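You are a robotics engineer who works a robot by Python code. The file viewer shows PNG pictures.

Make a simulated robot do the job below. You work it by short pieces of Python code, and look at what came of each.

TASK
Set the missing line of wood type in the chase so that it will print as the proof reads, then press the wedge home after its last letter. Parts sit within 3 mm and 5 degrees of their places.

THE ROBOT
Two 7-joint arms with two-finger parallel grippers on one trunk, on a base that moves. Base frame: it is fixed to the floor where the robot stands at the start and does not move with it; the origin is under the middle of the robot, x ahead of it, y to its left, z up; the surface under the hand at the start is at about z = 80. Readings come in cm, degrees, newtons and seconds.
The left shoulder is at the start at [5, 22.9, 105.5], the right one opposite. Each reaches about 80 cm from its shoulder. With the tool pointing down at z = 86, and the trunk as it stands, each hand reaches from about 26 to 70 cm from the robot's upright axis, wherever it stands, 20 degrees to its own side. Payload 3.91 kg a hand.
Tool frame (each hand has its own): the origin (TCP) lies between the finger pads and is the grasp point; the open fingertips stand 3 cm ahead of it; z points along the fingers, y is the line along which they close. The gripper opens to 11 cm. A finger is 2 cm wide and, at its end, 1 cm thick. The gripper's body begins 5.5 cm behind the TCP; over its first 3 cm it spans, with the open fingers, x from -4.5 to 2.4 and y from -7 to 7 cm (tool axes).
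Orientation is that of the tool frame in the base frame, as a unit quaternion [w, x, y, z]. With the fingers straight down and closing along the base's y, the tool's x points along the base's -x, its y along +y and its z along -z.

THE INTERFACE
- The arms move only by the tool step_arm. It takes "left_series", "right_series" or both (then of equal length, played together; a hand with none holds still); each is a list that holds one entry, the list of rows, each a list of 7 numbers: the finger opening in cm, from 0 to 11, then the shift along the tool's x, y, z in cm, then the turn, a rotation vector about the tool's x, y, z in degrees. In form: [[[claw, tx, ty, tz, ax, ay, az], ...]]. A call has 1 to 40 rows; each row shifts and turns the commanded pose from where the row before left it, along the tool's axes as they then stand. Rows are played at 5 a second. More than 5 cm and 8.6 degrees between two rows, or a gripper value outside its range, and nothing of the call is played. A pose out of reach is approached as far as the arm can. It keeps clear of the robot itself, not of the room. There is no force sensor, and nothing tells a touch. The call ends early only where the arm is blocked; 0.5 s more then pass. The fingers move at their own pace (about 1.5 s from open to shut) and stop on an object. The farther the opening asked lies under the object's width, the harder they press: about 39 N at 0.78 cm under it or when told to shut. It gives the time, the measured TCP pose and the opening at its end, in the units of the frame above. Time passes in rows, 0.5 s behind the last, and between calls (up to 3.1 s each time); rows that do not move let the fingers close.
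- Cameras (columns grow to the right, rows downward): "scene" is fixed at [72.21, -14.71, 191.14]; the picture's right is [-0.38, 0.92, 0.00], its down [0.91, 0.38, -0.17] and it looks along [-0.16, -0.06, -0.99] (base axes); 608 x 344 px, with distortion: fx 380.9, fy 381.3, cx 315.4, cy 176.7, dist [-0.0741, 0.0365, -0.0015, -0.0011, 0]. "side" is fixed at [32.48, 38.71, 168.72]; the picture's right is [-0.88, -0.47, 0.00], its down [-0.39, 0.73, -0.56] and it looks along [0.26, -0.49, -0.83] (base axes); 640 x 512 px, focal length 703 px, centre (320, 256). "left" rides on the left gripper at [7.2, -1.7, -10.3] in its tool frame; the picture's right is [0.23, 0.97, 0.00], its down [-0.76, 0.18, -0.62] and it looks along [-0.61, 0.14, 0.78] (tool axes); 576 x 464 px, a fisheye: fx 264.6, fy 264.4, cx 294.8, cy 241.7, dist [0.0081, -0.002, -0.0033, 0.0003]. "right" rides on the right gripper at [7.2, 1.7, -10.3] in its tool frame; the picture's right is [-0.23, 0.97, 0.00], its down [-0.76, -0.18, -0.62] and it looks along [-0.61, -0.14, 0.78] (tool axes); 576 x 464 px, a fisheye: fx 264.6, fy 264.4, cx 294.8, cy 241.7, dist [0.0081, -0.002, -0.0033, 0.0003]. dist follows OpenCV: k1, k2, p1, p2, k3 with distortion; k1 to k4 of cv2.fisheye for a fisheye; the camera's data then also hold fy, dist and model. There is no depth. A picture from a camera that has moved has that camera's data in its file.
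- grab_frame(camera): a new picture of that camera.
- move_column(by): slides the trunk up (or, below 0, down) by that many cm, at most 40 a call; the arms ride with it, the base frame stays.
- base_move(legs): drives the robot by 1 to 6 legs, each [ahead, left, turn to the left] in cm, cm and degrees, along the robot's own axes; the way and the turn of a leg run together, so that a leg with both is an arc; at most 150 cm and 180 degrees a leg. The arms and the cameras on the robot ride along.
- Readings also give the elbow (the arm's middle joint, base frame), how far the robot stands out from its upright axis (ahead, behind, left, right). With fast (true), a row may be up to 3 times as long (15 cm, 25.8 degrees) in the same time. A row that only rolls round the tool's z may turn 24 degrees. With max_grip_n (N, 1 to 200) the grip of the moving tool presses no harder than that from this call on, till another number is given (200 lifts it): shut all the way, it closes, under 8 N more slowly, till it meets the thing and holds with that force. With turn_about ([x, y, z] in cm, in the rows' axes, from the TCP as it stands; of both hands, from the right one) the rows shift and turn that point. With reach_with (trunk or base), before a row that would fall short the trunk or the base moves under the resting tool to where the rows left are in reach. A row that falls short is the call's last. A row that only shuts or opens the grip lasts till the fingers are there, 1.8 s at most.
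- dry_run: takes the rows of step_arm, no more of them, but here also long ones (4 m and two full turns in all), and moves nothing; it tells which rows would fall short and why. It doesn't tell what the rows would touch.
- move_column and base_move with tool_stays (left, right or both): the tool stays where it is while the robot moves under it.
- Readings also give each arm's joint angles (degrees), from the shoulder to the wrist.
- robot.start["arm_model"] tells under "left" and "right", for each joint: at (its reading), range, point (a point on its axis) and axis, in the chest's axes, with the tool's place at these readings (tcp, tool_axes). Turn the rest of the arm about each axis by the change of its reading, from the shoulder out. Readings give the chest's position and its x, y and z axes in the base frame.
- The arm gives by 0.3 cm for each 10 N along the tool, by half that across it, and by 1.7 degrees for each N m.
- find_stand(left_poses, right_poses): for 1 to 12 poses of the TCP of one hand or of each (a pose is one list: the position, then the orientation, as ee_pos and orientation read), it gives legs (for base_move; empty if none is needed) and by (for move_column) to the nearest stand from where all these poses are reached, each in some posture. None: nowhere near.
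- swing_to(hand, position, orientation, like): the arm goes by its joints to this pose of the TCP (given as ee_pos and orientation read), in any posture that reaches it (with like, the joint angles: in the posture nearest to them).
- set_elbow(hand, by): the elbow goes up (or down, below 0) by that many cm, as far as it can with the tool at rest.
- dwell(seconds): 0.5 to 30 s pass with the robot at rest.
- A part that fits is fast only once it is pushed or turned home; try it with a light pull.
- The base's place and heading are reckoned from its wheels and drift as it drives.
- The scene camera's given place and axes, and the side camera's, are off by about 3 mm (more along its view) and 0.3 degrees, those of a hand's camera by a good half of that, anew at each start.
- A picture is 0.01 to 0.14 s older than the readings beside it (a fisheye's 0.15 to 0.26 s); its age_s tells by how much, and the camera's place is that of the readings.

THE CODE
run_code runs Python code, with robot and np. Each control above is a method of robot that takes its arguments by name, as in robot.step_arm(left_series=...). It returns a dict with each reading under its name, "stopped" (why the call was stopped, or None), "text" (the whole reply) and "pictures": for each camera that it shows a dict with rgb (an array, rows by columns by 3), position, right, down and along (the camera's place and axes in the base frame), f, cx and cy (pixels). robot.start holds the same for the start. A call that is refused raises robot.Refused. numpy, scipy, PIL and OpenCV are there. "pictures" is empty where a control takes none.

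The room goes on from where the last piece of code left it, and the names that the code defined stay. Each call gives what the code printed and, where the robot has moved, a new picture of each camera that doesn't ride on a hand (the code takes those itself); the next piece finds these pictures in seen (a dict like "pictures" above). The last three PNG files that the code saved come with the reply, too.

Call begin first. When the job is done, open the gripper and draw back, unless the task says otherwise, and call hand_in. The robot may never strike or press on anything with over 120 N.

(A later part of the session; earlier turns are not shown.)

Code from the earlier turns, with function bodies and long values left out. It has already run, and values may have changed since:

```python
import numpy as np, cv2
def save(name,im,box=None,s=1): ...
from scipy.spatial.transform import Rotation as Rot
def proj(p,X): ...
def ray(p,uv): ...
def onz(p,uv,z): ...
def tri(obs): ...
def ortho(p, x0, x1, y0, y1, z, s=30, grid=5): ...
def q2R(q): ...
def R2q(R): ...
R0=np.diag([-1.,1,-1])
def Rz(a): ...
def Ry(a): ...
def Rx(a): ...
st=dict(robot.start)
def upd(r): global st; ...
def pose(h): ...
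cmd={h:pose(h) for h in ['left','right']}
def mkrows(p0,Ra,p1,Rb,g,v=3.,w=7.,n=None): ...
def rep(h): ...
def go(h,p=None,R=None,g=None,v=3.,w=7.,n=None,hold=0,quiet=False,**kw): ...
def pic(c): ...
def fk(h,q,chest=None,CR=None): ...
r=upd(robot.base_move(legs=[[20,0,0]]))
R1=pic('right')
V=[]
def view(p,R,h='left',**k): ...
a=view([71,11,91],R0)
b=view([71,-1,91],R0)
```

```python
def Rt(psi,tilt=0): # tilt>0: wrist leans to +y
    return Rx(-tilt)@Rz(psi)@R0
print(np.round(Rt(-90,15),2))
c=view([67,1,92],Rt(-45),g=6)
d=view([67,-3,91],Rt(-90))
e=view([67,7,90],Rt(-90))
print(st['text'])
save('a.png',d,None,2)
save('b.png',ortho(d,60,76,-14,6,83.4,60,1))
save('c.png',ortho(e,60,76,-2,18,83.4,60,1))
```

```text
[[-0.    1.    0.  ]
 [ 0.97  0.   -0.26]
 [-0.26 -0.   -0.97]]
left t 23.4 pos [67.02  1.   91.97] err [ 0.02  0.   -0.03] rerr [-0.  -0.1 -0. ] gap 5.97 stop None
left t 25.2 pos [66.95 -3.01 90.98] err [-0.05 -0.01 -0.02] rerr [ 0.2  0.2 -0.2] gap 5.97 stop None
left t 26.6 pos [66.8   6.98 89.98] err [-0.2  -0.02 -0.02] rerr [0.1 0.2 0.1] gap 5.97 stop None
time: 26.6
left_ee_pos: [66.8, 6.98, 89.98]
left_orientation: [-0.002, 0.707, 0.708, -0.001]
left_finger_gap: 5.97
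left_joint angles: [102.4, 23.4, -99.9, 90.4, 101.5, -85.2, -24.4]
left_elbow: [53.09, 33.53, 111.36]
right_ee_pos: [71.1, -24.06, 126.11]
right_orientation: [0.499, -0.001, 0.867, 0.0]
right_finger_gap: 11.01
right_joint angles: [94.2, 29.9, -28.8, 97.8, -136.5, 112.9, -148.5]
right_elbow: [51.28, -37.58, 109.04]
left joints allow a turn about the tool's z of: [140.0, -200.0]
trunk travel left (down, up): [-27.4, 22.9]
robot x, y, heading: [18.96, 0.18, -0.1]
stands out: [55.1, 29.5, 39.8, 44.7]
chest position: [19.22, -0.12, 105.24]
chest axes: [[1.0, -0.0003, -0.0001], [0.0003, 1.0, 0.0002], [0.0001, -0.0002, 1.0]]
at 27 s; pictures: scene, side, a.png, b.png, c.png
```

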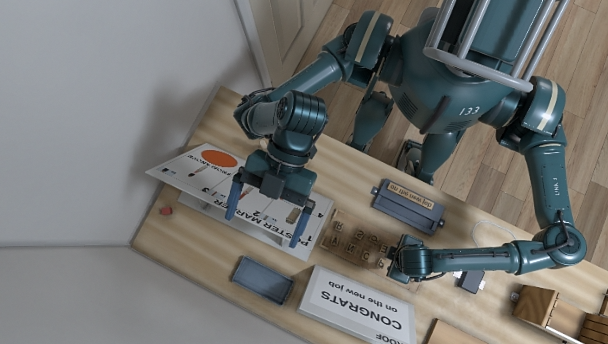

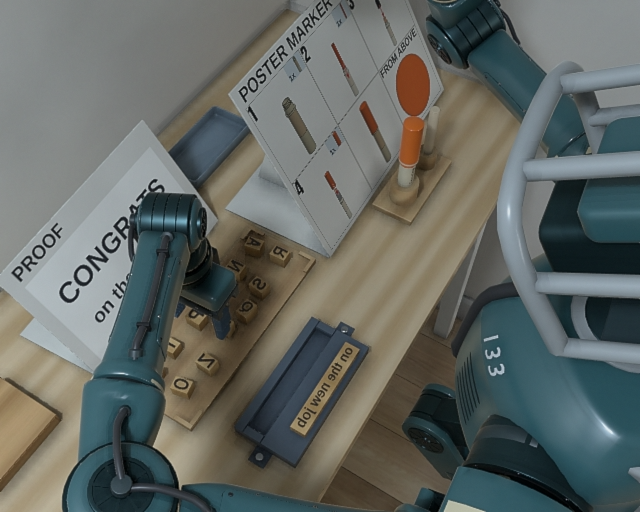

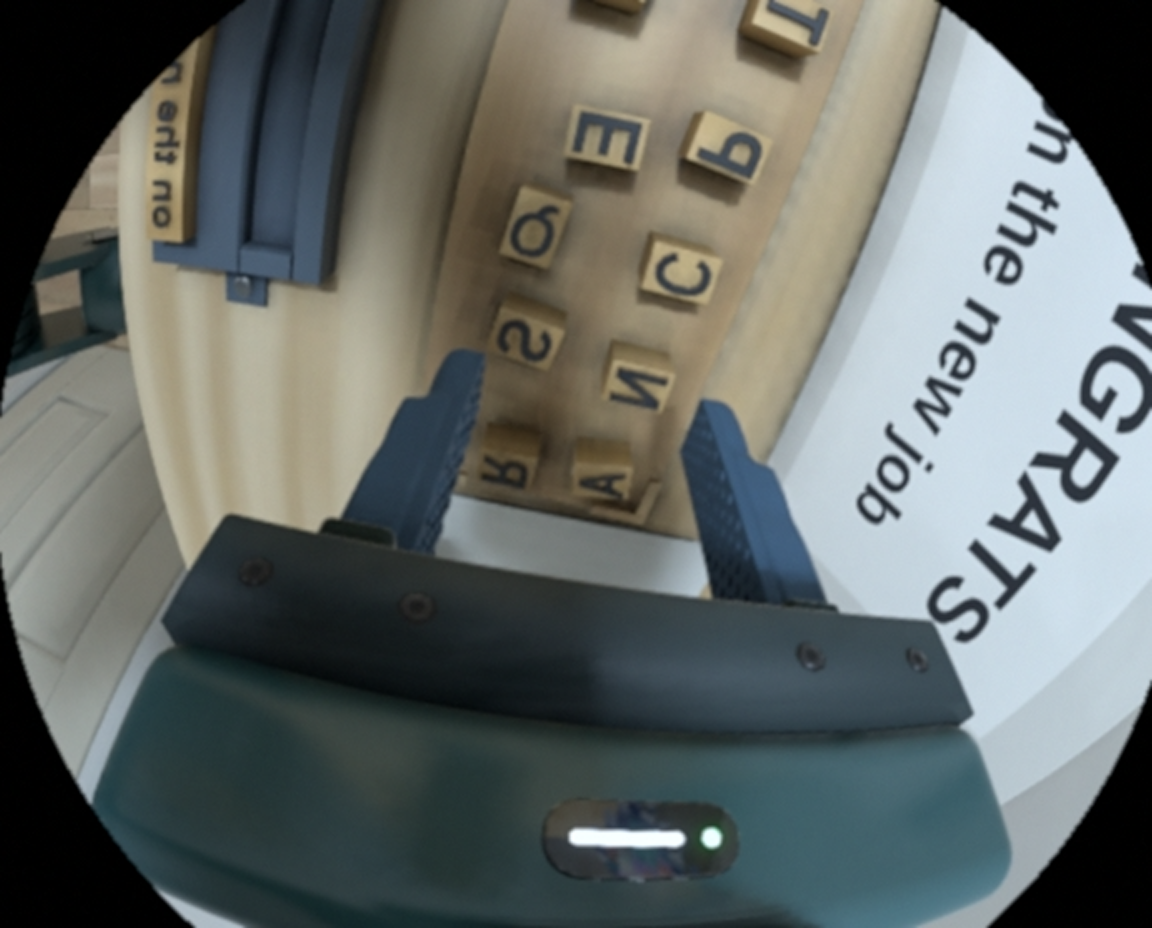

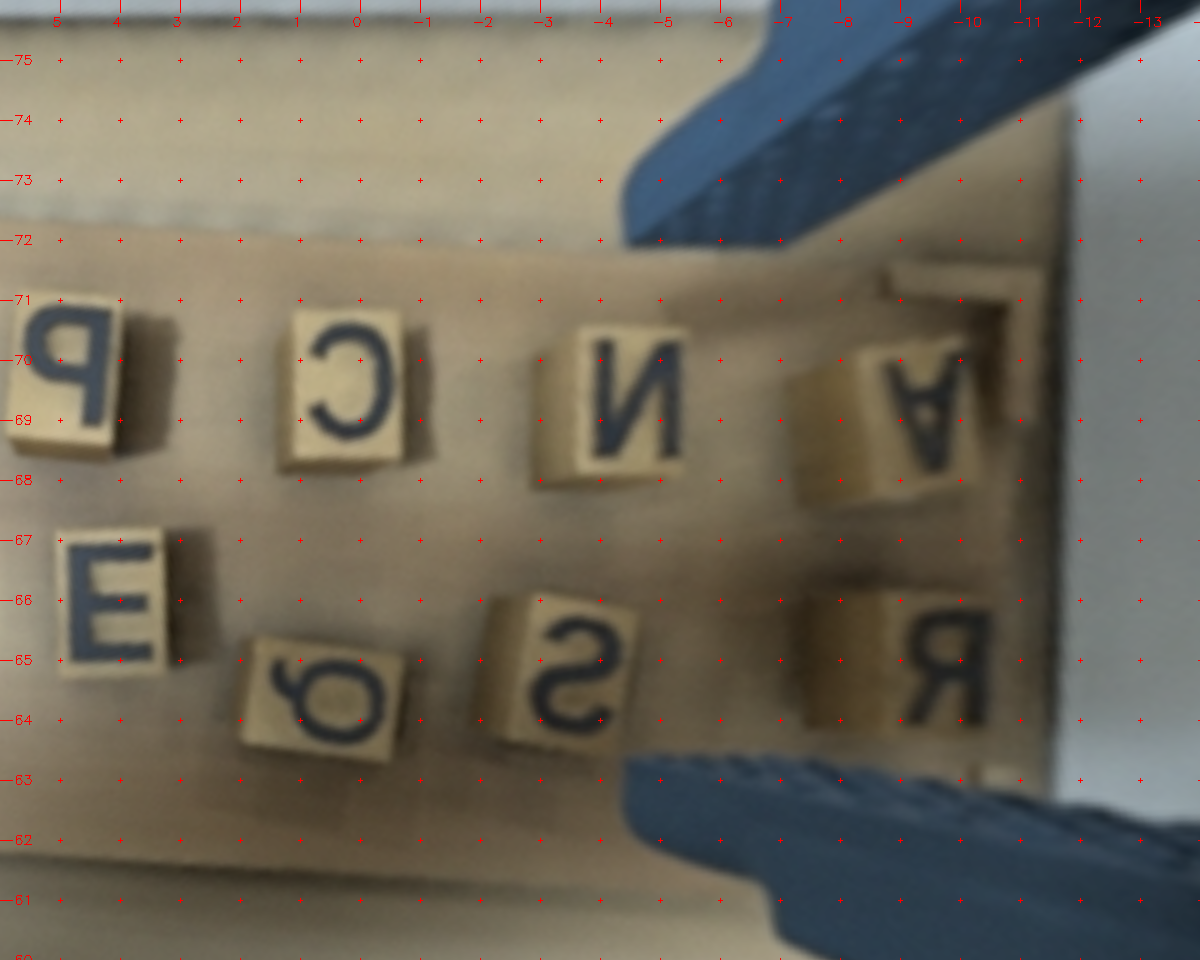

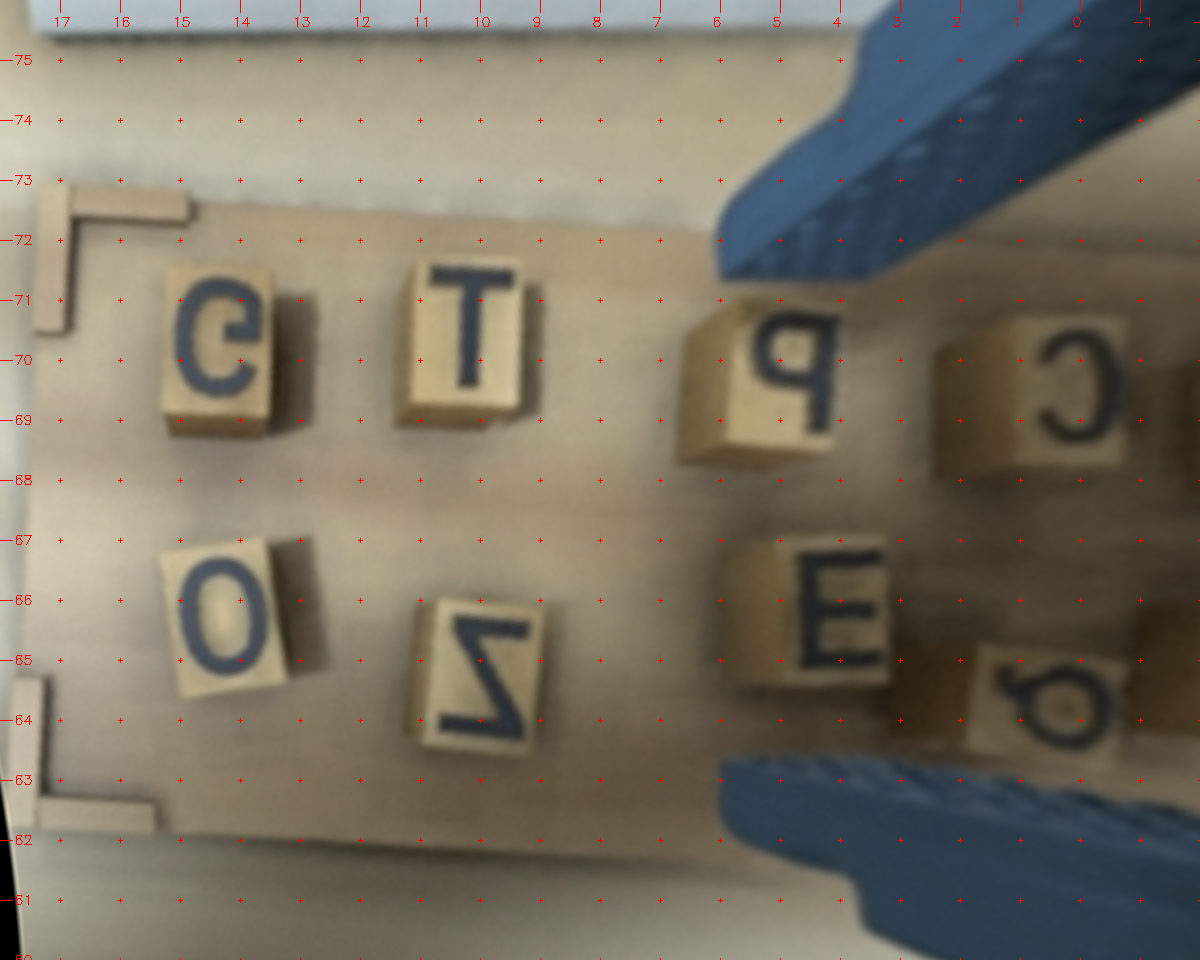

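```python
view([66,7,93],Rt(-10),w=8)
f=view([67,12,91],Rt(70),w=8)
g_=view([67,5,91],Rt(90))
print(st['left_joint angles'])
c1=view([56,12,91],Rt(90))
c2=view([58,6,91],Rt(0),w=8)
c3=view([54,2,90],Rt(-90),w=8)
print(st['text'])
save('a.png',ortho(g_,60,76,-8,12,83.4,60,1))
save('b.png',ortho(c2,46,60,-6,19,82,50,1))
save('c.png',ortho(c3,46,60,-6,19,82,50,1))
```

```text
left t 29.1 pos [65.99  6.96 93.07] err [-0.01 -0.04  0.07] rerr [ 0.1 -0.1  0. ] gap 5.97 stop None
left t 32.0 pos [67.08 11.95 91.18] err [ 0.08 -0.05  0.18] rerr [ 0.   0.2 -0. ] gap 5.97 stop None
left t 33.1 pos [66.85  5.04 91.05] err [-0.15  0.04  0.05] rerr [0.3 0.2 0.2] gap 5.97 stop None
[113.0, 17.5, -112.6, 88.4, 112.9, -76.7, 153.9]
left t 34.6 pos [55.92 12.09 91.17] err [-0.08  0.09  0.17] rerr [ 0.2 -0.   0.2] gap 5.97 stop None
left t 37.4 pos [58.08  6.13 91.06] err [0.08 0.13 0.06] rerr [ 0.2 -0.2  0. ] gap 5.97 stop None
left t 40.3 pos [53.94  1.97 90.  ] err [-0.06 -0.03  0.  ] rerr [-0.1 -0.1 -0. ] gap 5.97 stop None
time: 40.3
left_ee_pos: [53.94, 1.97, 90.0]
left_orientation: [0.001, 0.707, 0.707, 0.0]
left_finger_gap: 5.97
left_joint angles: [104.1, 20.5, -97.5, 114.3, 101.0, -82.3, 2.1]
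left_elbow: [52.8, 31.57, 112.72]
right_ee_pos: [71.15, -23.95, 126.11]
right_orientation: [0.499, 0.0, 0.867, -0.001]
right_finger_gap: 11.01
right_joint angles: [93.5, 30.2, -28.7, 98.7, -136.6, 112.8, -148.3]
right_elbow: [51.4, -37.71, 109.14]
left joints allow a turn about the tool's z of: [170.0, -210.0]
trunk travel left (down, up): [-27.4, 22.9]
robot x, y, heading: [18.96, 0.19, -0.1]
stands out: [55.1, 29.5, 37.5, 44.9]
chest position: [19.13, 0.08, 105.65]
chest axes: [[1.0, -0.0003, 0.0], [0.0003, 1.0, 0.0], [0.0, 0.0, 1.0]]
at 40 s; pictures: scene, side, a.png, b.png, c.png
```

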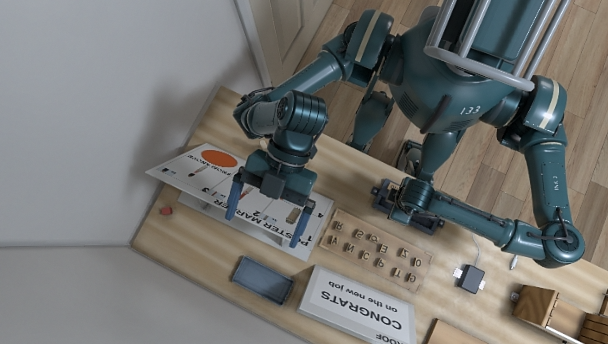

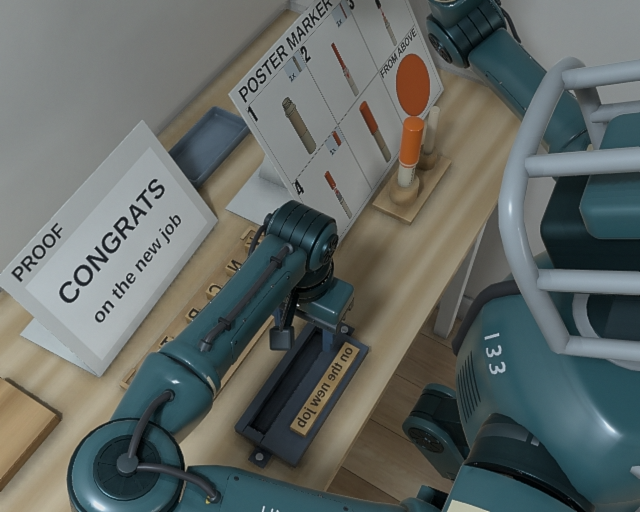

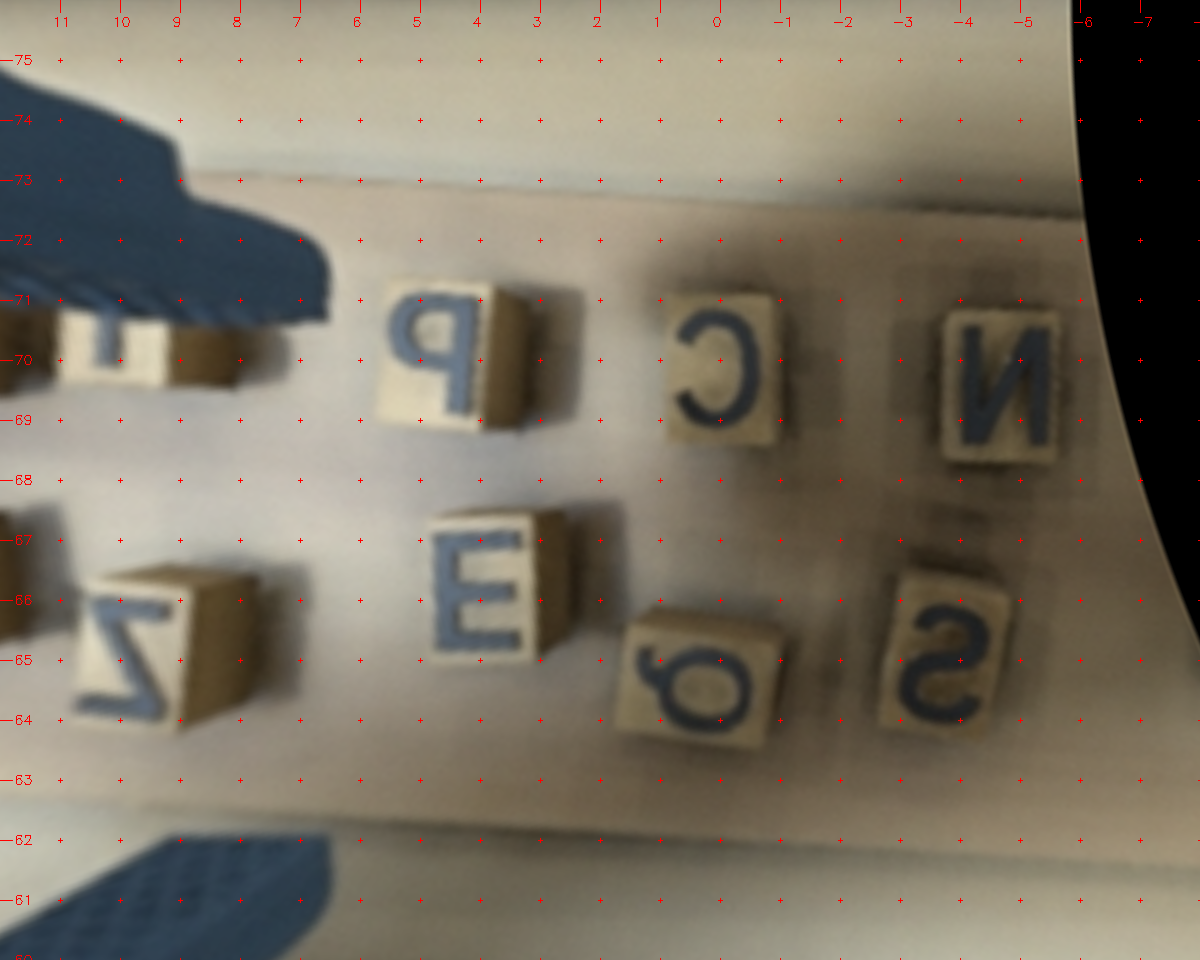

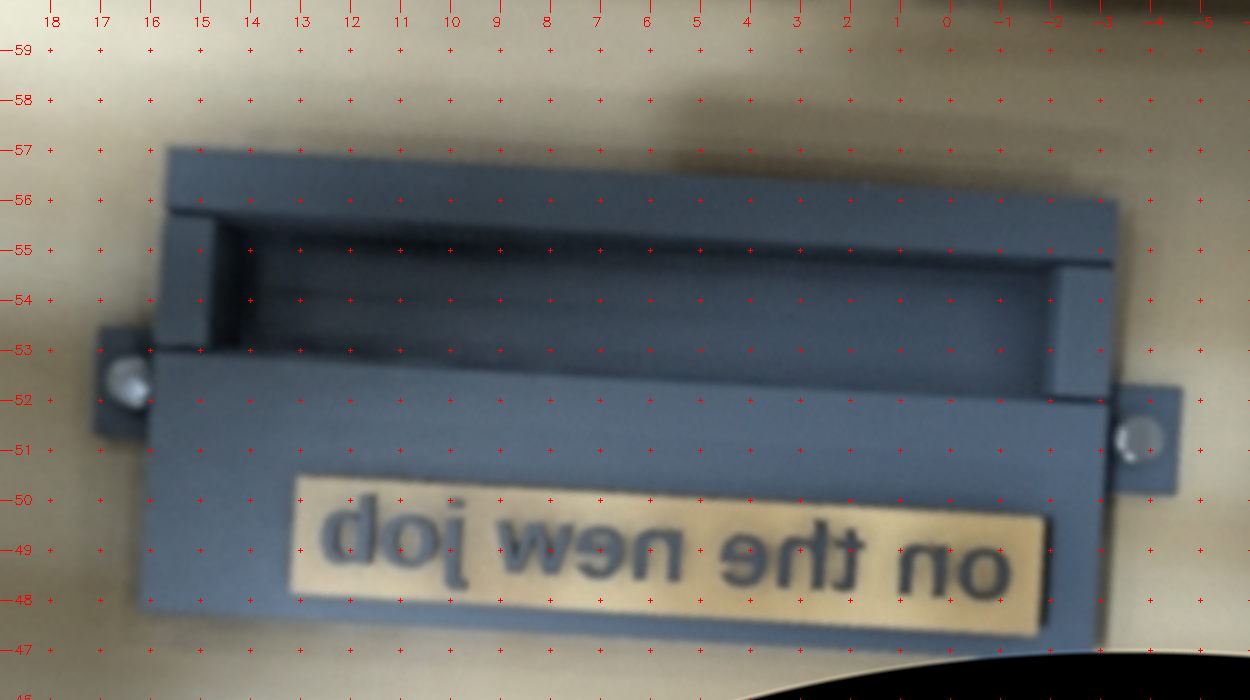

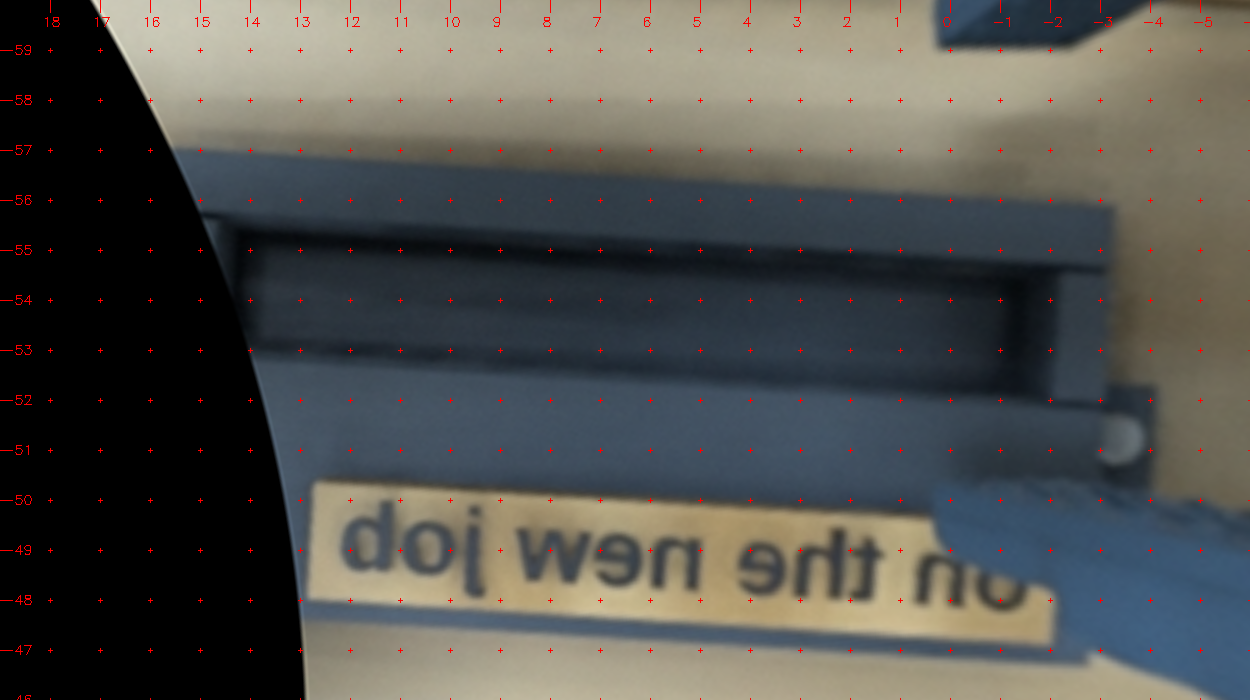

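```python
from scipy.optimize import least_squares
L0={'G':(70.35,14.35),'T':(70.45,10.15),'P':(69.9,4.9),'C':(69.6,0.2),'N':(69.35,-4.5),'A':(69.0,-9.4),'O':(65.7,14.25),'Z':(64.75,9.9),'E':(65.95,4.15),'Q':(64.35,0.6),'S':(64.8,-3.55),'R':(64.9,-9.7)}
def patch(p,c,z,hx,hy,s=40):
    return ortho(p,c[0]-hx,c[0]+hx,c[1]-hy,c[1]+hy,z,s,0)
def feat(im):
    im=im.astype(np.float32); f=np.log(im[...,0]+8)   # red channel: ink dark
    return cv2.GaussianBlur(f,(0,0),1.5)
def match(tpl,p,c,z,hx,hy,m=0.6,s=40):
    im=feat(patch(p,c,z,hx+m,hy+m,s)); r=cv2.matchTemplate(im,tpl,cv2.TM_CCOEFF_NORMED)
    _,mx,_,(j,i)=cv2.minMaxLoc(r)
    if not(0<i<r.shape[0]-1 and 0<j<r.shape[1]-1): return None,0
    di=.5*(r[i-1,j]-r[i+1,j])/(r[i-1,j]-2*r[i,j]+r[i+1,j]); dj=.5*(r[i,j-1]-r[i,j+1])/(r[i,j-1]-2*r[i,j]+r[i,j+1])
    return np.array([c[0]+m-(i+di)/s,c[1]+m-(j+dj)/s,z]),mx
obs=[]
for k,c0 in L0.items():
    ref=V[4] if c0[1]>7 else V[3]
    hx,hy=(1.1,.75) if k!='Q' else (.75,1.1)
    tpl=feat(patch(ref,c0,83.4,hx,hy))
    out=[]
    for vi,v in enumerate(V):
        X,mx=match(tpl,v,c0,83.4,hx,hy)
        if mx>.82:
            uv=proj(v,X)
            if np.hypot(uv[0]-294.8,uv[1]-241.7)<255: obs.append((k,vi,uv)); out.append((vi,np.round(X[:2]-c0,2).tolist(),round(mx,2)))
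    print(k,out)
keys=list(L0)
def corr(p,x):
    q=dict(p); Rc=np.stack([p['right'],p['down'],p['along']],1)
    U,_,Wt=np.linalg.svd(Rc); Rc=U@Wt
    q['position']=p['position']+Rc@x[:3]; Rn=Rc@Rot.from_rotvec(x[3:6],degrees=True).as_matrix()
    q['right'],q['down'],q['along']=Rn.T; return q
def res(x):
    Vc=[corr(v,x[:6]) for v in V]; r=[]
    for k,vi,uv in obs:
        i=keys.index(k); r+=list((proj(Vc[vi],[x[7+2*i],x[8+2*i],x[6]])-uv)/.5)
    return np.r_[r,x[:3]/.2,x[3:6]/.2]
x0=np.r_[np.zeros(6),83.4,np.array(list(L0.values())).ravel()]
sol=least_squares(res,x0,loss='soft_l1'); print(np.round(sol.x[:7],3),np.std(sol.fun[:-6])*.5)
HE=sol.x[:6]; ZT=sol.x[6]
for vi in range(len(V)):
    rr=[sol.fun[2*j:2*j+2]*.5 for j,o in enumerate(obs) if o[1]==vi]
    if rr: print(vi,len(rr),np.round(np.mean(rr,0),2),np.round(np.std(rr,0),2))
```

```text
G [(0, [0.14, 0.05], 0.83), (1, [0.14, 0.04], 0.92), (2, [0.13, 0.03], 0.97), (4, [-0.0, -0.0], 1.0), (6, [0.25, 0.04], 0.96), (8, [0.26, 0.11], 0.96)]
T [(0, [0.12, 0.05], 0.98), (1, [0.14, 0.06], 0.97), (2, [0.15, 0.06], 0.99), (4, [-0.01, 0.0], 1.0), (5, [0.05, 0.02], 0.99), (6, [0.23, 0.04], 0.98), (8, [0.25, 0.11], 0.99), (9, [0.07, -0.06], 0.87), (10, [-0.02, -0.07], 0.98)]
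P [(0, [0.04, -0.05], 0.97), (1, [0.07, -0.03], 0.98), (2, [0.09, -0.05], 0.99), (3, [-0.0, 0.0], 1.0), (4, [-0.08, -0.09], 0.95), (5, [-0.03, -0.1], 0.96), (6, [0.14, -0.04], 0.97), (7, [0.21, -0.12], 0.97), (9, [0.05, -0.16], 0.96), (10, [-0.1, -0.14], 0.96)]
C [(0, [0.06, -0.06], 0.97), (1, [0.1, -0.05], 0.99), (2, [0.14, -0.06], 0.92), (3, [-0.0, 0.0], 1.0), (4, [-0.09, -0.1], 0.94), (7, [0.21, -0.11], 0.96), (10, [-0.1, -0.14], 0.96)]
N [(0, [0.11, -0.09], 0.97), (1, [0.15, -0.08], 0.97), (2, [0.17, -0.08], 0.97), (3, [0.0, 0.0], 1.0), (5, [0.03, -0.16], 0.97), (7, [0.22, -0.13], 0.92), (10, [-0.12, -0.13], 0.98)]
A [(1, [0.18, -0.08], 0.91), (3, [-0.0, -0.0], 1.0), (5, [0.07, -0.13], 0.93), (9, [0.11, -0.24], 0.92)]
O [(0, [0.12, 0.05], 0.98), (1, [0.15, 0.04], 0.95), (2, [0.17, 0.01], 0.95), (4, [-0.0, 0.0], 1.0), (5, [0.04, 0.02], 0.97), (6, [0.26, 0.04], 0.97), (7, [0.33, -0.04], 0.94), (8, [0.28, 0.11], 0.96)]
Z [(0, [0.14, 0.08], 0.98), (1, [0.16, 0.03], 0.93), (2, [0.2, 0.04], 0.98), (4, [0.0, -0.0], 1.0), (5, [0.07, 0.03], 0.99), (6, [0.24, 0.08], 0.86), (7, [0.33, -0.04], 0.95), (8, [0.3, 0.12], 0.96), (9, [0.16, -0.04], 0.94), (10, [0.07, -0.03], 0.95)]
E [(0, [0.05, -0.06], 0.92), (1, [0.06, -0.06], 0.98), (2, [0.1, -0.06], 0.98), (3, [0.0, -0.0], 1.0), (4, [-0.12, -0.15], 0.97), (5, [-0.01, -0.13], 0.88), (6, [0.12, -0.05], 0.96), (7, [0.19, -0.13], 0.97), (8, [0.17, -0.01], 0.96), (9, [0.04, -0.18], 0.85), (10, [-0.1, -0.15], 0.9)]
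Q [(0, [0.07, -0.08], 0.96), (1, [0.07, -0.04], 0.97), (2, [0.14, -0.08], 0.98), (3, [0.0, 0.0], 1.0), (4, [-0.08, -0.11], 0.91), (5, [0.02, -0.15], 0.94), (7, [0.19, -0.12], 0.98), (10, [-0.07, -0.14], 0.94)]
S [(0, [0.08, -0.06], 0.95), (1, [0.12, -0.07], 0.93), (3, [0.0, 0.0], 1.0), (4, [-0.08, -0.07], 0.9), (5, [0.03, -0.14], 0.9), (7, [0.21, -0.12], 0.94), (9, [0.07, -0.23], 0.95)]
R [(1, [0.15, -0.15], 0.94), (2, [0.2, -0.15], 0.96), (3, [0.0, 0.0], 1.0), (5, [0.08, -0.21], 0.91), (9, [0.07, -0.26], 0.94)]
[ 4.900e-02 -5.900e-02 -5.400e-02 -2.880e-01  2.610e-01 -2.670e-01
  8.347e+01] 0.6347234170321241
0 10 [-0.59 -0.26] [0.15 0.15]
1 12 [-0.4   0.27] [0.22 0.3 ]
2 10 [-0.7  -0.77] [0.38 0.33]
3 8 [0.07 0.37] [0.18 0.15]
4 9 [ 0.64 -0.79] [0.22 0.21]
5 10 [-0.16  0.4 ] [0.32 0.28]
6 6 [0.46 0.26] [0.21 0.15]
7 8 [0.13 1.74] [0.19 0.3 ]
8 5 [ 0.4  -0.66] [0.16 0.1 ]
9 7 [0.17 0.1 ] [0.31 0.18]
10 7 [ 0.77 -0.19] [0.12 0.07]
at 40 s; pictures: none, as the robot has not moved
```

```python
Vc=[corr(v,HE) for v in V]
def draw(p,pts,box,s=6,lines=None):
    im=cv2.resize(np.ascontiguousarray(p['rgb'][box[1]:box[3],box[0]:box[2]]),None,fx=s,fy=s,interpolation=cv2.INTER_CUBIC)
    f=lambda X: tuple(np.round((proj(p,X)-box[:2]+.5)*s-.5).astype(int).tolist())
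    for X in pts: cv2.circle(im,f(X),3,(255,0,0),-1)
    for A,B in (lines or []):
        for t in np.linspace(0,1,25): cv2.circle(im,f(np.array(A)*(1-t)+np.array(B)*t),1,(255,255,0),-1)
    return im
v=Vc[3]
pts=[v['tp']+v['tR']@np.array([x,y,z]) for x in(-1,1) for y in(-3,3) for z in (3,1.5,0)]
save('a.png',draw(v,pts,(190,160,400,290),6))
save('b.png',np.vstack([ortho(Vc[i],50,58,-6,19,82,50,1) for i in (8,9,10)]))
```

```text
at 40 s; pictures: a.png, b.png
```

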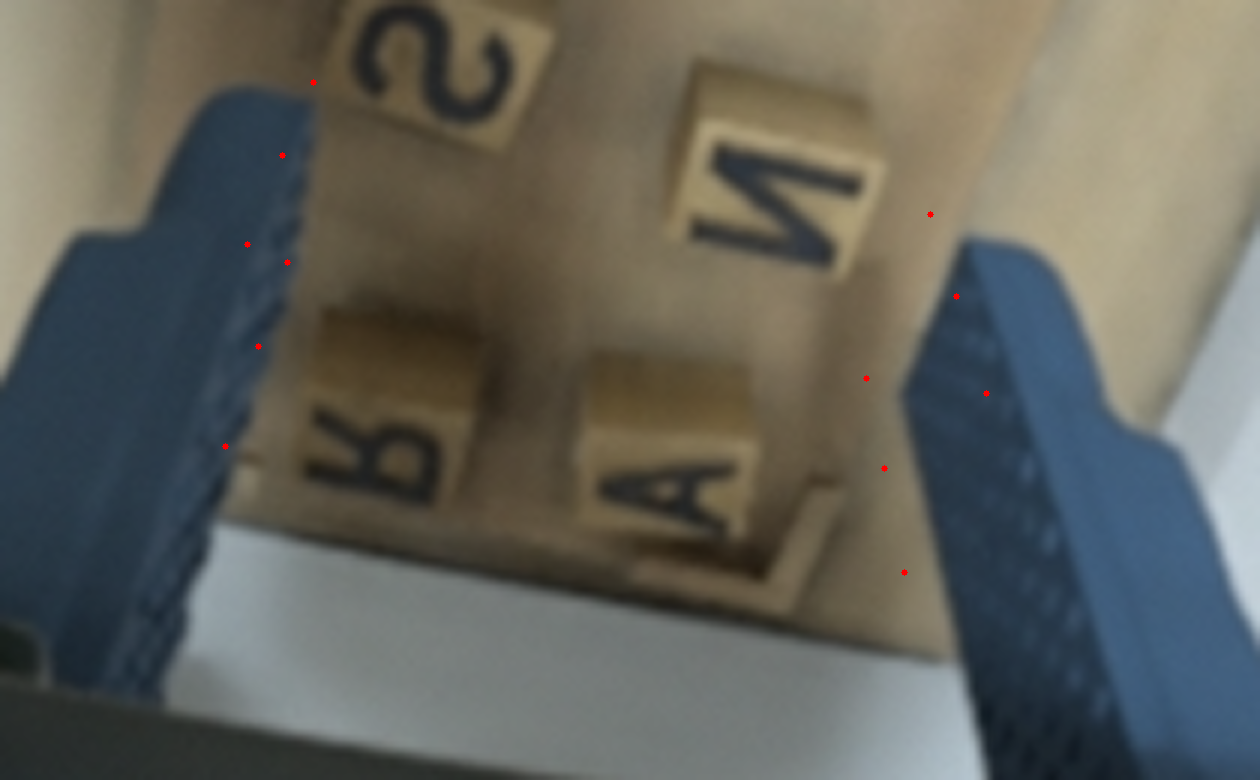

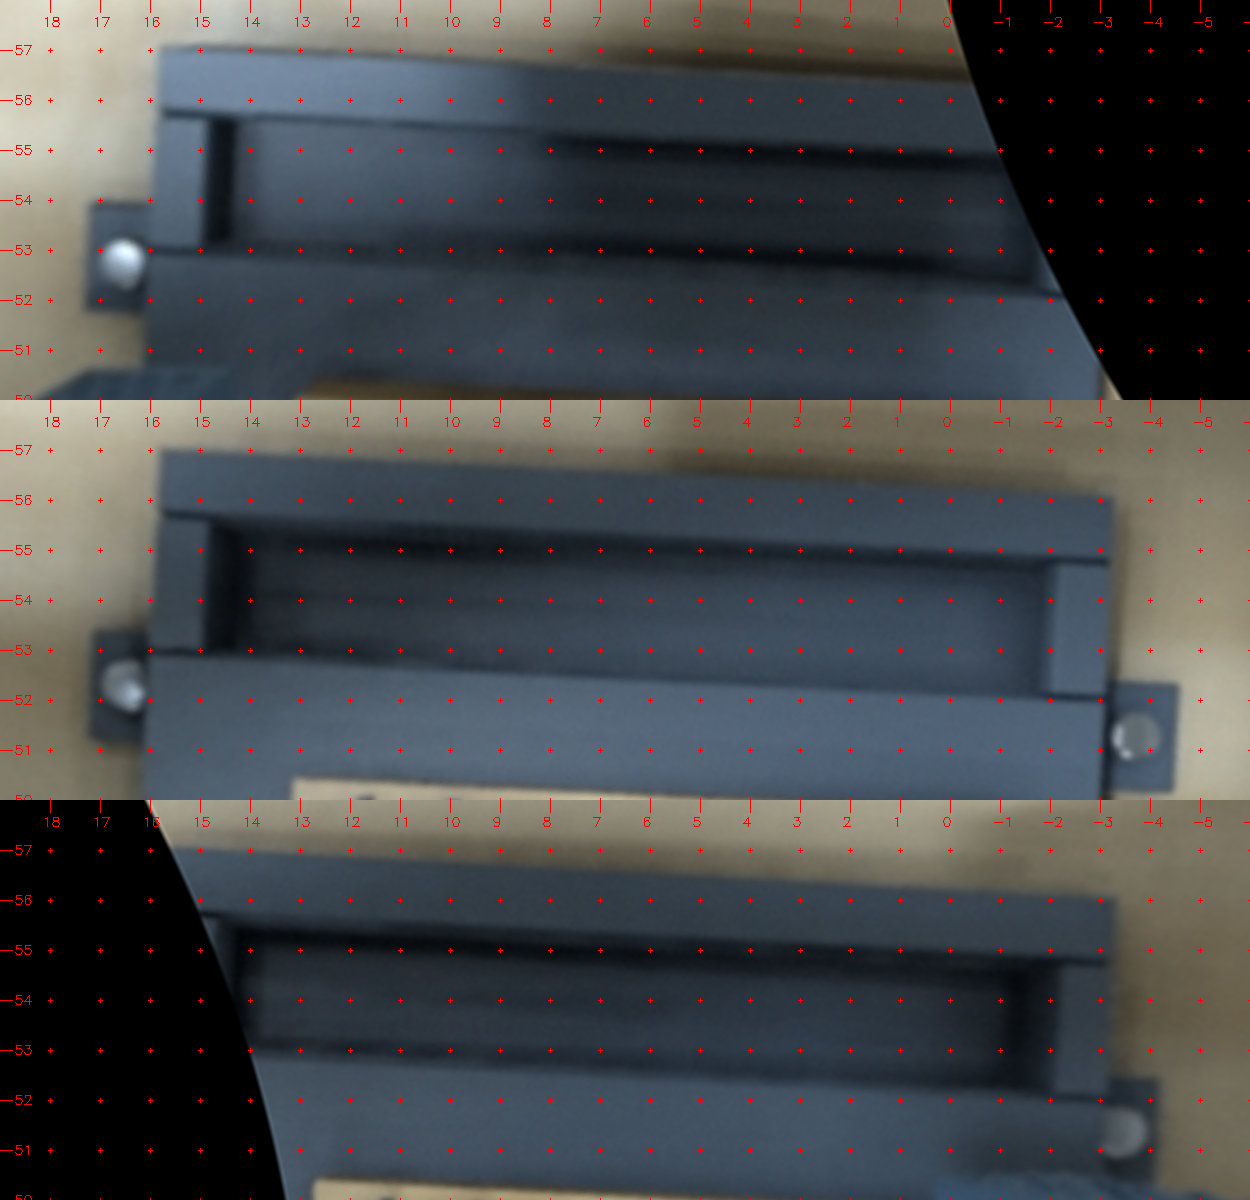

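```python
go('left',[55,28,92],Rt(-90))
F=[]
for g in [11,7,2.5,0]:
    go('left',g=g,hold=6); q=pic('left'); q['tp'],q['tR']=pose('left'); q['gap']=st['left_finger_gap']; F.append(corr(q,HE))
ims=[]
for v in F:
    g=v['gap']/2
    pts=[v['tp']+v['tR']@np.array([x,y,z]) for x in(-1,1) for y in(-g,g) for z in (3,)]
    ims.append(draw(v,pts,(170,155,420,250),5))
save('a.png',np.vstack(ims[:2])); save('b.png',np.vstack(ims[2:]))
```

```text
left t 42.6 pos [54.97 27.96 92.04] err [-0.03 -0.04  0.04] rerr [-0.1 -0.1 -0. ] gap 5.97 stop None
left t 44.7 pos [54.97 27.95 92.04] err [-0.03 -0.05  0.04] rerr [-0.2 -0.  -0. ] gap 11.01 stop None
left t 46.9 pos [54.97 27.95 92.04] err [-0.03 -0.05  0.04] rerr [-0.2 -0.  -0. ] gap 6.99 stop None
left t 49.1 pos [54.97 27.95 92.04] err [-0.03 -0.05  0.04] rerr [-0.2 -0.  -0. ] gap 2.51 stop None
left t 51.1 pos [54.97 27.95 92.04] err [-0.03 -0.05  0.04] rerr [-0.2 -0.  -0. ] gap 0.0 stop None
at 51 s; pictures: scene, side, a.png, b.png
```

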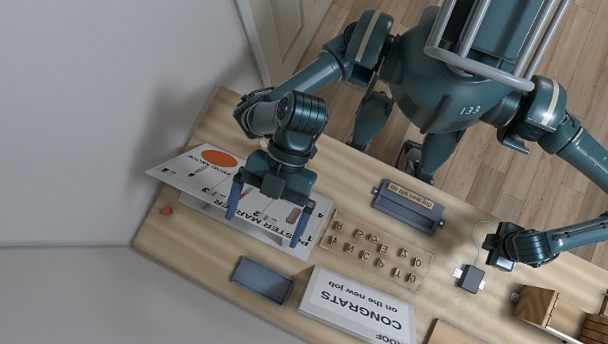

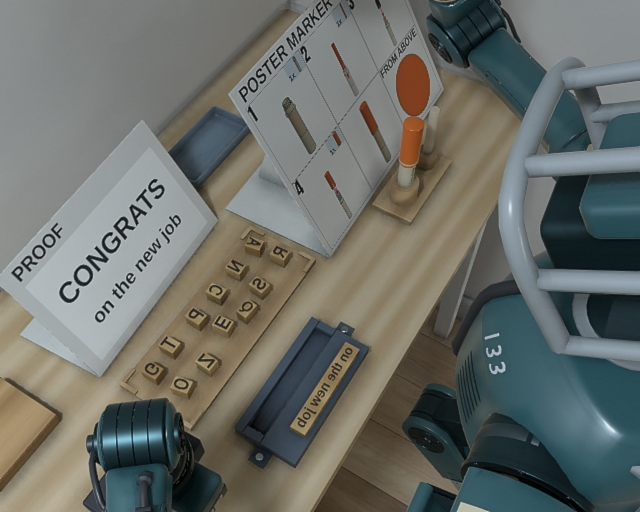

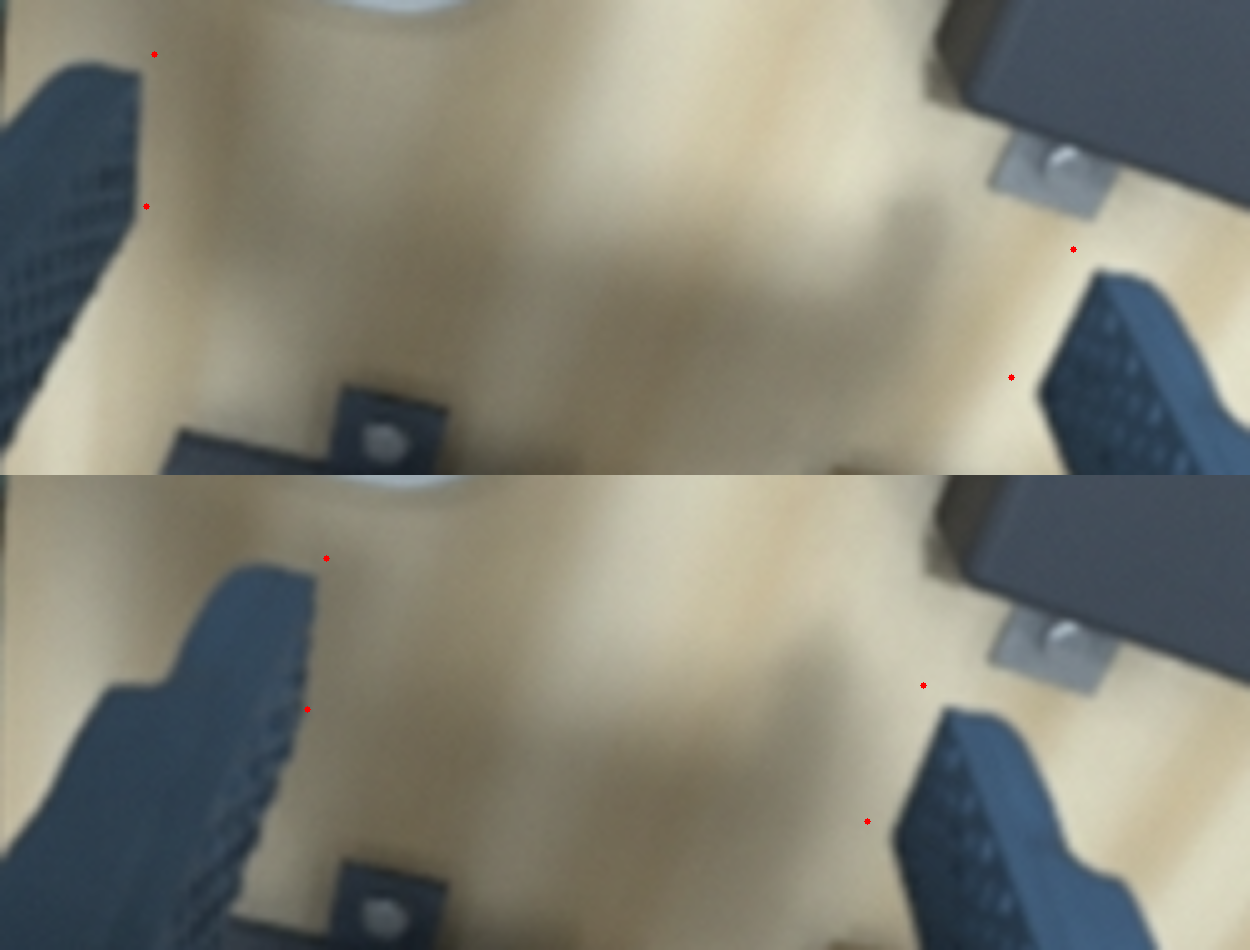

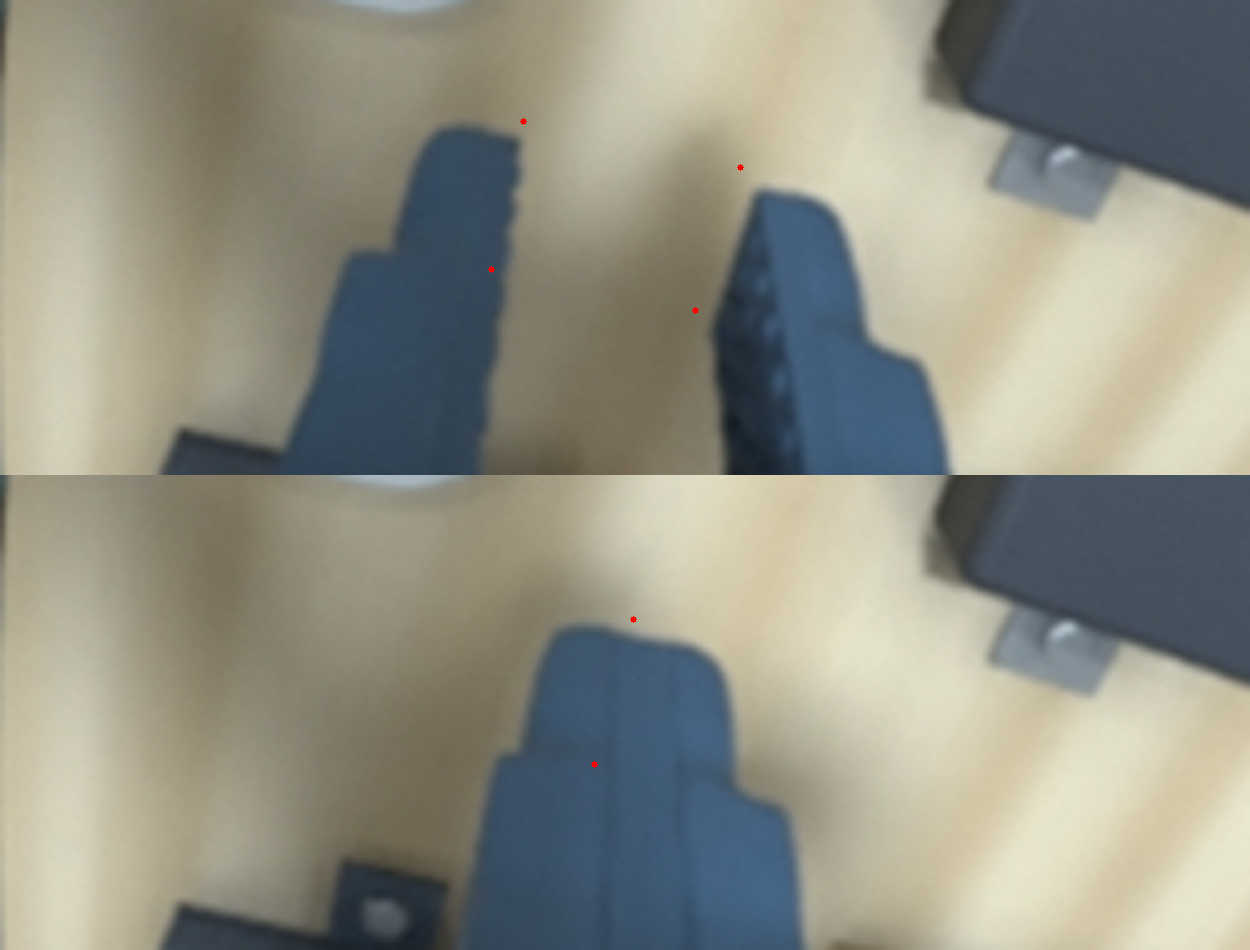

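```python
pp=[(0,-1,1,(141,74)),(0,-1,-1,(134,217)),(0,1,1,(1097,269)),(0,1,-1,(1037,393)),
    (1,-1,1,(316,577-475)),(1,1,1,(946,706-475)),(1,1,-1,(892,838-475)),
    (2,-1,1,(520,141)),(2,1,1,(760,188)),(2,1,-1,(712,330))]
def rs(x):
    r=[]
    for i,sy,sx,uv in pp:
        v=F[i]; X=v['tp']+v['tR']@np.array([x[0]+sx*x[1],x[2]+sy*(v['gap']/2+x[3]),x[4]])
        r+=list(proj(v,X)-((np.array(uv)+.5)/5-.5+[170,155]))
    return r
s2=least_squares(rs,[0,1,0,0,3]); print(np.round(s2.x,3),np.round(s2.fun,1))
v=F[0]; print('cam in tool',v['tR'].T@(v['position']-v['tp']))
LP={k:np.array([sol.x[7+2*i],sol.x[8+2*i]]) for i,k in enumerate(keys)}
# top-face crops from the best views
def best(k,n=3):
    c=np.r_[LP[k],ZT]; sc=[]
    for kk,vi,uv in obs:
        if kk==k:
            d=c-Vc[vi]['position']; sc.append((np.linalg.norm(d)**2/abs(d[2]),vi))
    return [vi for _,vi in sorted(sc)[:n]]
rows=[]
for j in range(3):
    rows.append(np.hstack([ortho(Vc[best(k)[j]],LP[k][0]-1.75,LP[k][0]+1.75001,LP[k][1]-1.5,LP[k][1]+1.50001,ZT,60,0) for k in 'CONGRATS']))
save('a.png',np.vstack(rows))
```

```text
[0.074 0.944 0.089 0.088 2.5  ] [-0.1 -0.7 -0.   0.   0.   0.7 -0.3  0.4  0.3 -0.3 -0.1  0.6 -0.4  0.1
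  0.1 -0.4 -0.1  0.4  0.3 -0.6]
cam in tool [  7.38919384  -1.61005647 -10.40593357]
at 51 s; pictures: a.png
```

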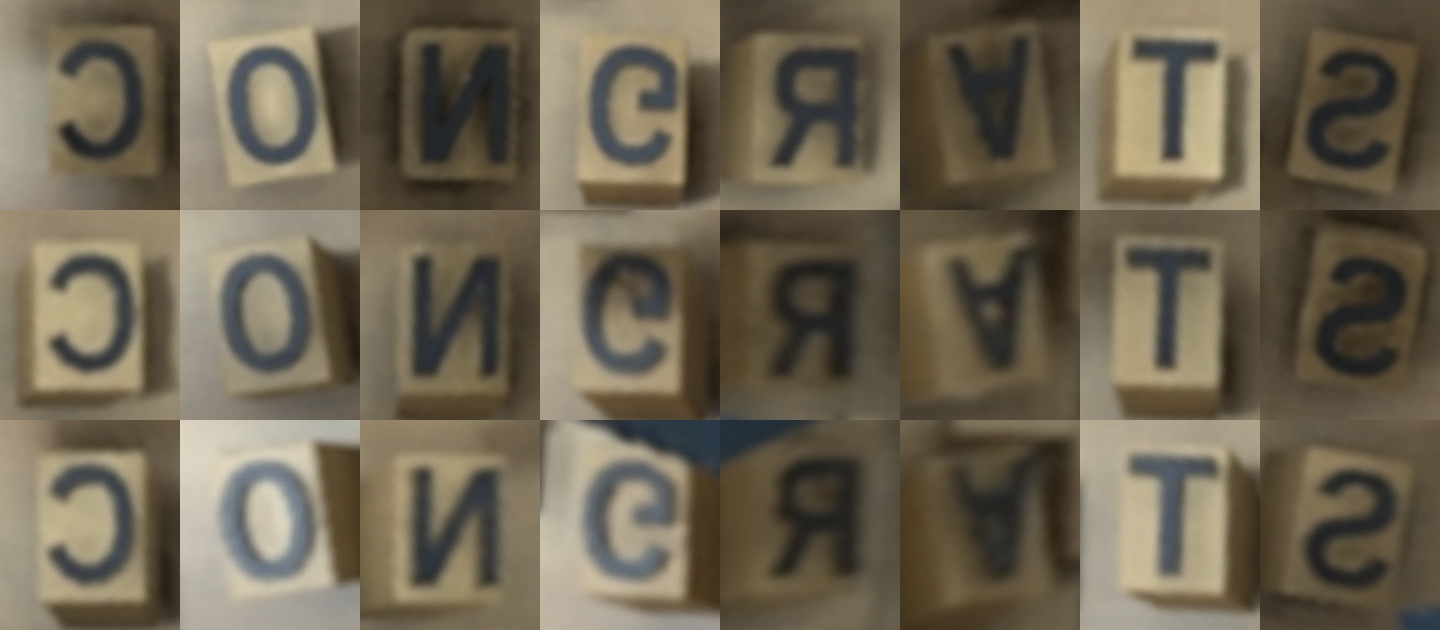

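```python
cen={'C':(90,106,0),'O':(92,106,7.5),'N':(93,108,-.5),'G':(94,109,-1.5),'R':(92,109,-1),'A':(92,102,7),'T':(91,105,-1),'S':(93,110,-8.7)}
LT={k:(np.array([LP[k][0]-(v[1]-105)/60,LP[k][1]-(v[0]-90)/60,ZT]),v[2]) for k,v in cen.items()}
print({k:(np.round(v[0],2).tolist(),v[1]) for k,v in LT.items()})
TIP={'left':np.array([.07,.09,2.5])}
HEs={'left':HE}
def snap(h='left'):
    q=pic(h); q['tp'],q['tR']=pose(h); q['gap']=st[h+'_finger_gap']; return corr(q,HEs[h])
def tipnow(h='left'):
    p,R=pose(h); return p+R@TIP[h]
def gotip(P_,R,h='left',fix=0,tol=.04,**k):
    P_=np.array(P_,float); q=k.pop('quiet',True)
    go(h,P_-R@TIP[h],R,quiet=True,**k)
    for i in range(fix):
        e=P_-tipnow(h)
        if np.abs(e).max()<tol or np.abs(e).max()>.5: break
        go(h,cmd[h][0]+e,quiet=True,hold=1)
    print('tip',np.round(tipnow(h),2),'err',np.round(tipnow(h)-P_,2),'rerr',np.round(Rot.from_matrix(pose(h)[1]@R.T).as_rotvec(degrees=True),1),'gap',st[h+'_finger_gap'],'t',st['time'])
def rel(d,h='left',**k):
    go(h,cmd[h][0]+np.array(d,float),quiet=True,**k)
    print('tip',np.round(tipnow(h),2),'gap',st[h+'_finger_gap'],'t',st['time'])
def lortho(p,c,yaw,hx,hy,s=80,rects=(),grid=True):
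    # local top view about c (3d), up = +w, left = +u
    ew=Rz(yaw)[:,0]; eu=Rz(yaw)[:,1]
    W=int(2*hy*s);H=int(2*hx*s)
    U,Wv=np.meshgrid(hy-(np.arange(W)+.5)/s,hx-(np.arange(H)+.5)/s)
    uv=proj(p,np.array(c)+U[...,None]*eu+Wv[...,None]*ew).astype(np.float32)
    im=cv2.remap(p['rgb'],uv[...,0],uv[...,1],cv2.INTER_CUBIC)
    im=(255*(im/255.)**.75).astype(np.uint8)
    f=lambda w,u:(int(round((hy-u)*s)),int(round((hx-w)*s)))
    if grid:
        for w in range(-int(hx),int(hx)+1):
            for u in range(-int(hy),int(hy)+1): cv2.drawMarker(im,f(w,u),(255,0,0),0,11 if (w==0 and u==0) else 4,1)
    for (w0,w1,u0,u1) in rects: cv2.rectangle(im,f(w0,u0),f(w1,u1),(0,255,0),1)
    return im
LR=(-1.25,1.25,-.9,.9)
c,yw=LT['C']
gotip([66,10,90],Rt(-90),g=3.4)
gotip(c+[0,.2,1.2],Rt(-90+yw),fix=2,hold=2)
v=snap(); save('a.png',lortho(v,c,yw,4,4,100,[LR])); save('b.png',v,(170,100,420,300),4)
```

```text
{'C': ([69.68, 0.21, 83.47], 0), 'O': ([65.77, 14.29, 83.47], 7.5), 'N': ([69.45, -4.55, 83.47], -0.5), 'G': ([70.36, 14.39, 83.47], -1.5), 'R': ([65.02, -9.79, 83.47], -1), 'A': ([69.23, -9.42, 83.47], 7), 'T': ([70.54, 10.26, 83.47], -1), 'S': ([64.84, -3.62, 83.47], -8.7)}
tip [66.14  9.97 90.  ] err [ 0.14 -0.03 -0.  ] rerr [-0.   0.2 -0. ] gap 3.4 t 53.2
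tip [69.86  0.46 84.58] err [ 0.18  0.05 -0.09] rerr [-0.2 -0.  -0. ] gap 3.4 t 55.6
at 56 s; pictures: scene, side, a.png, b.png
```

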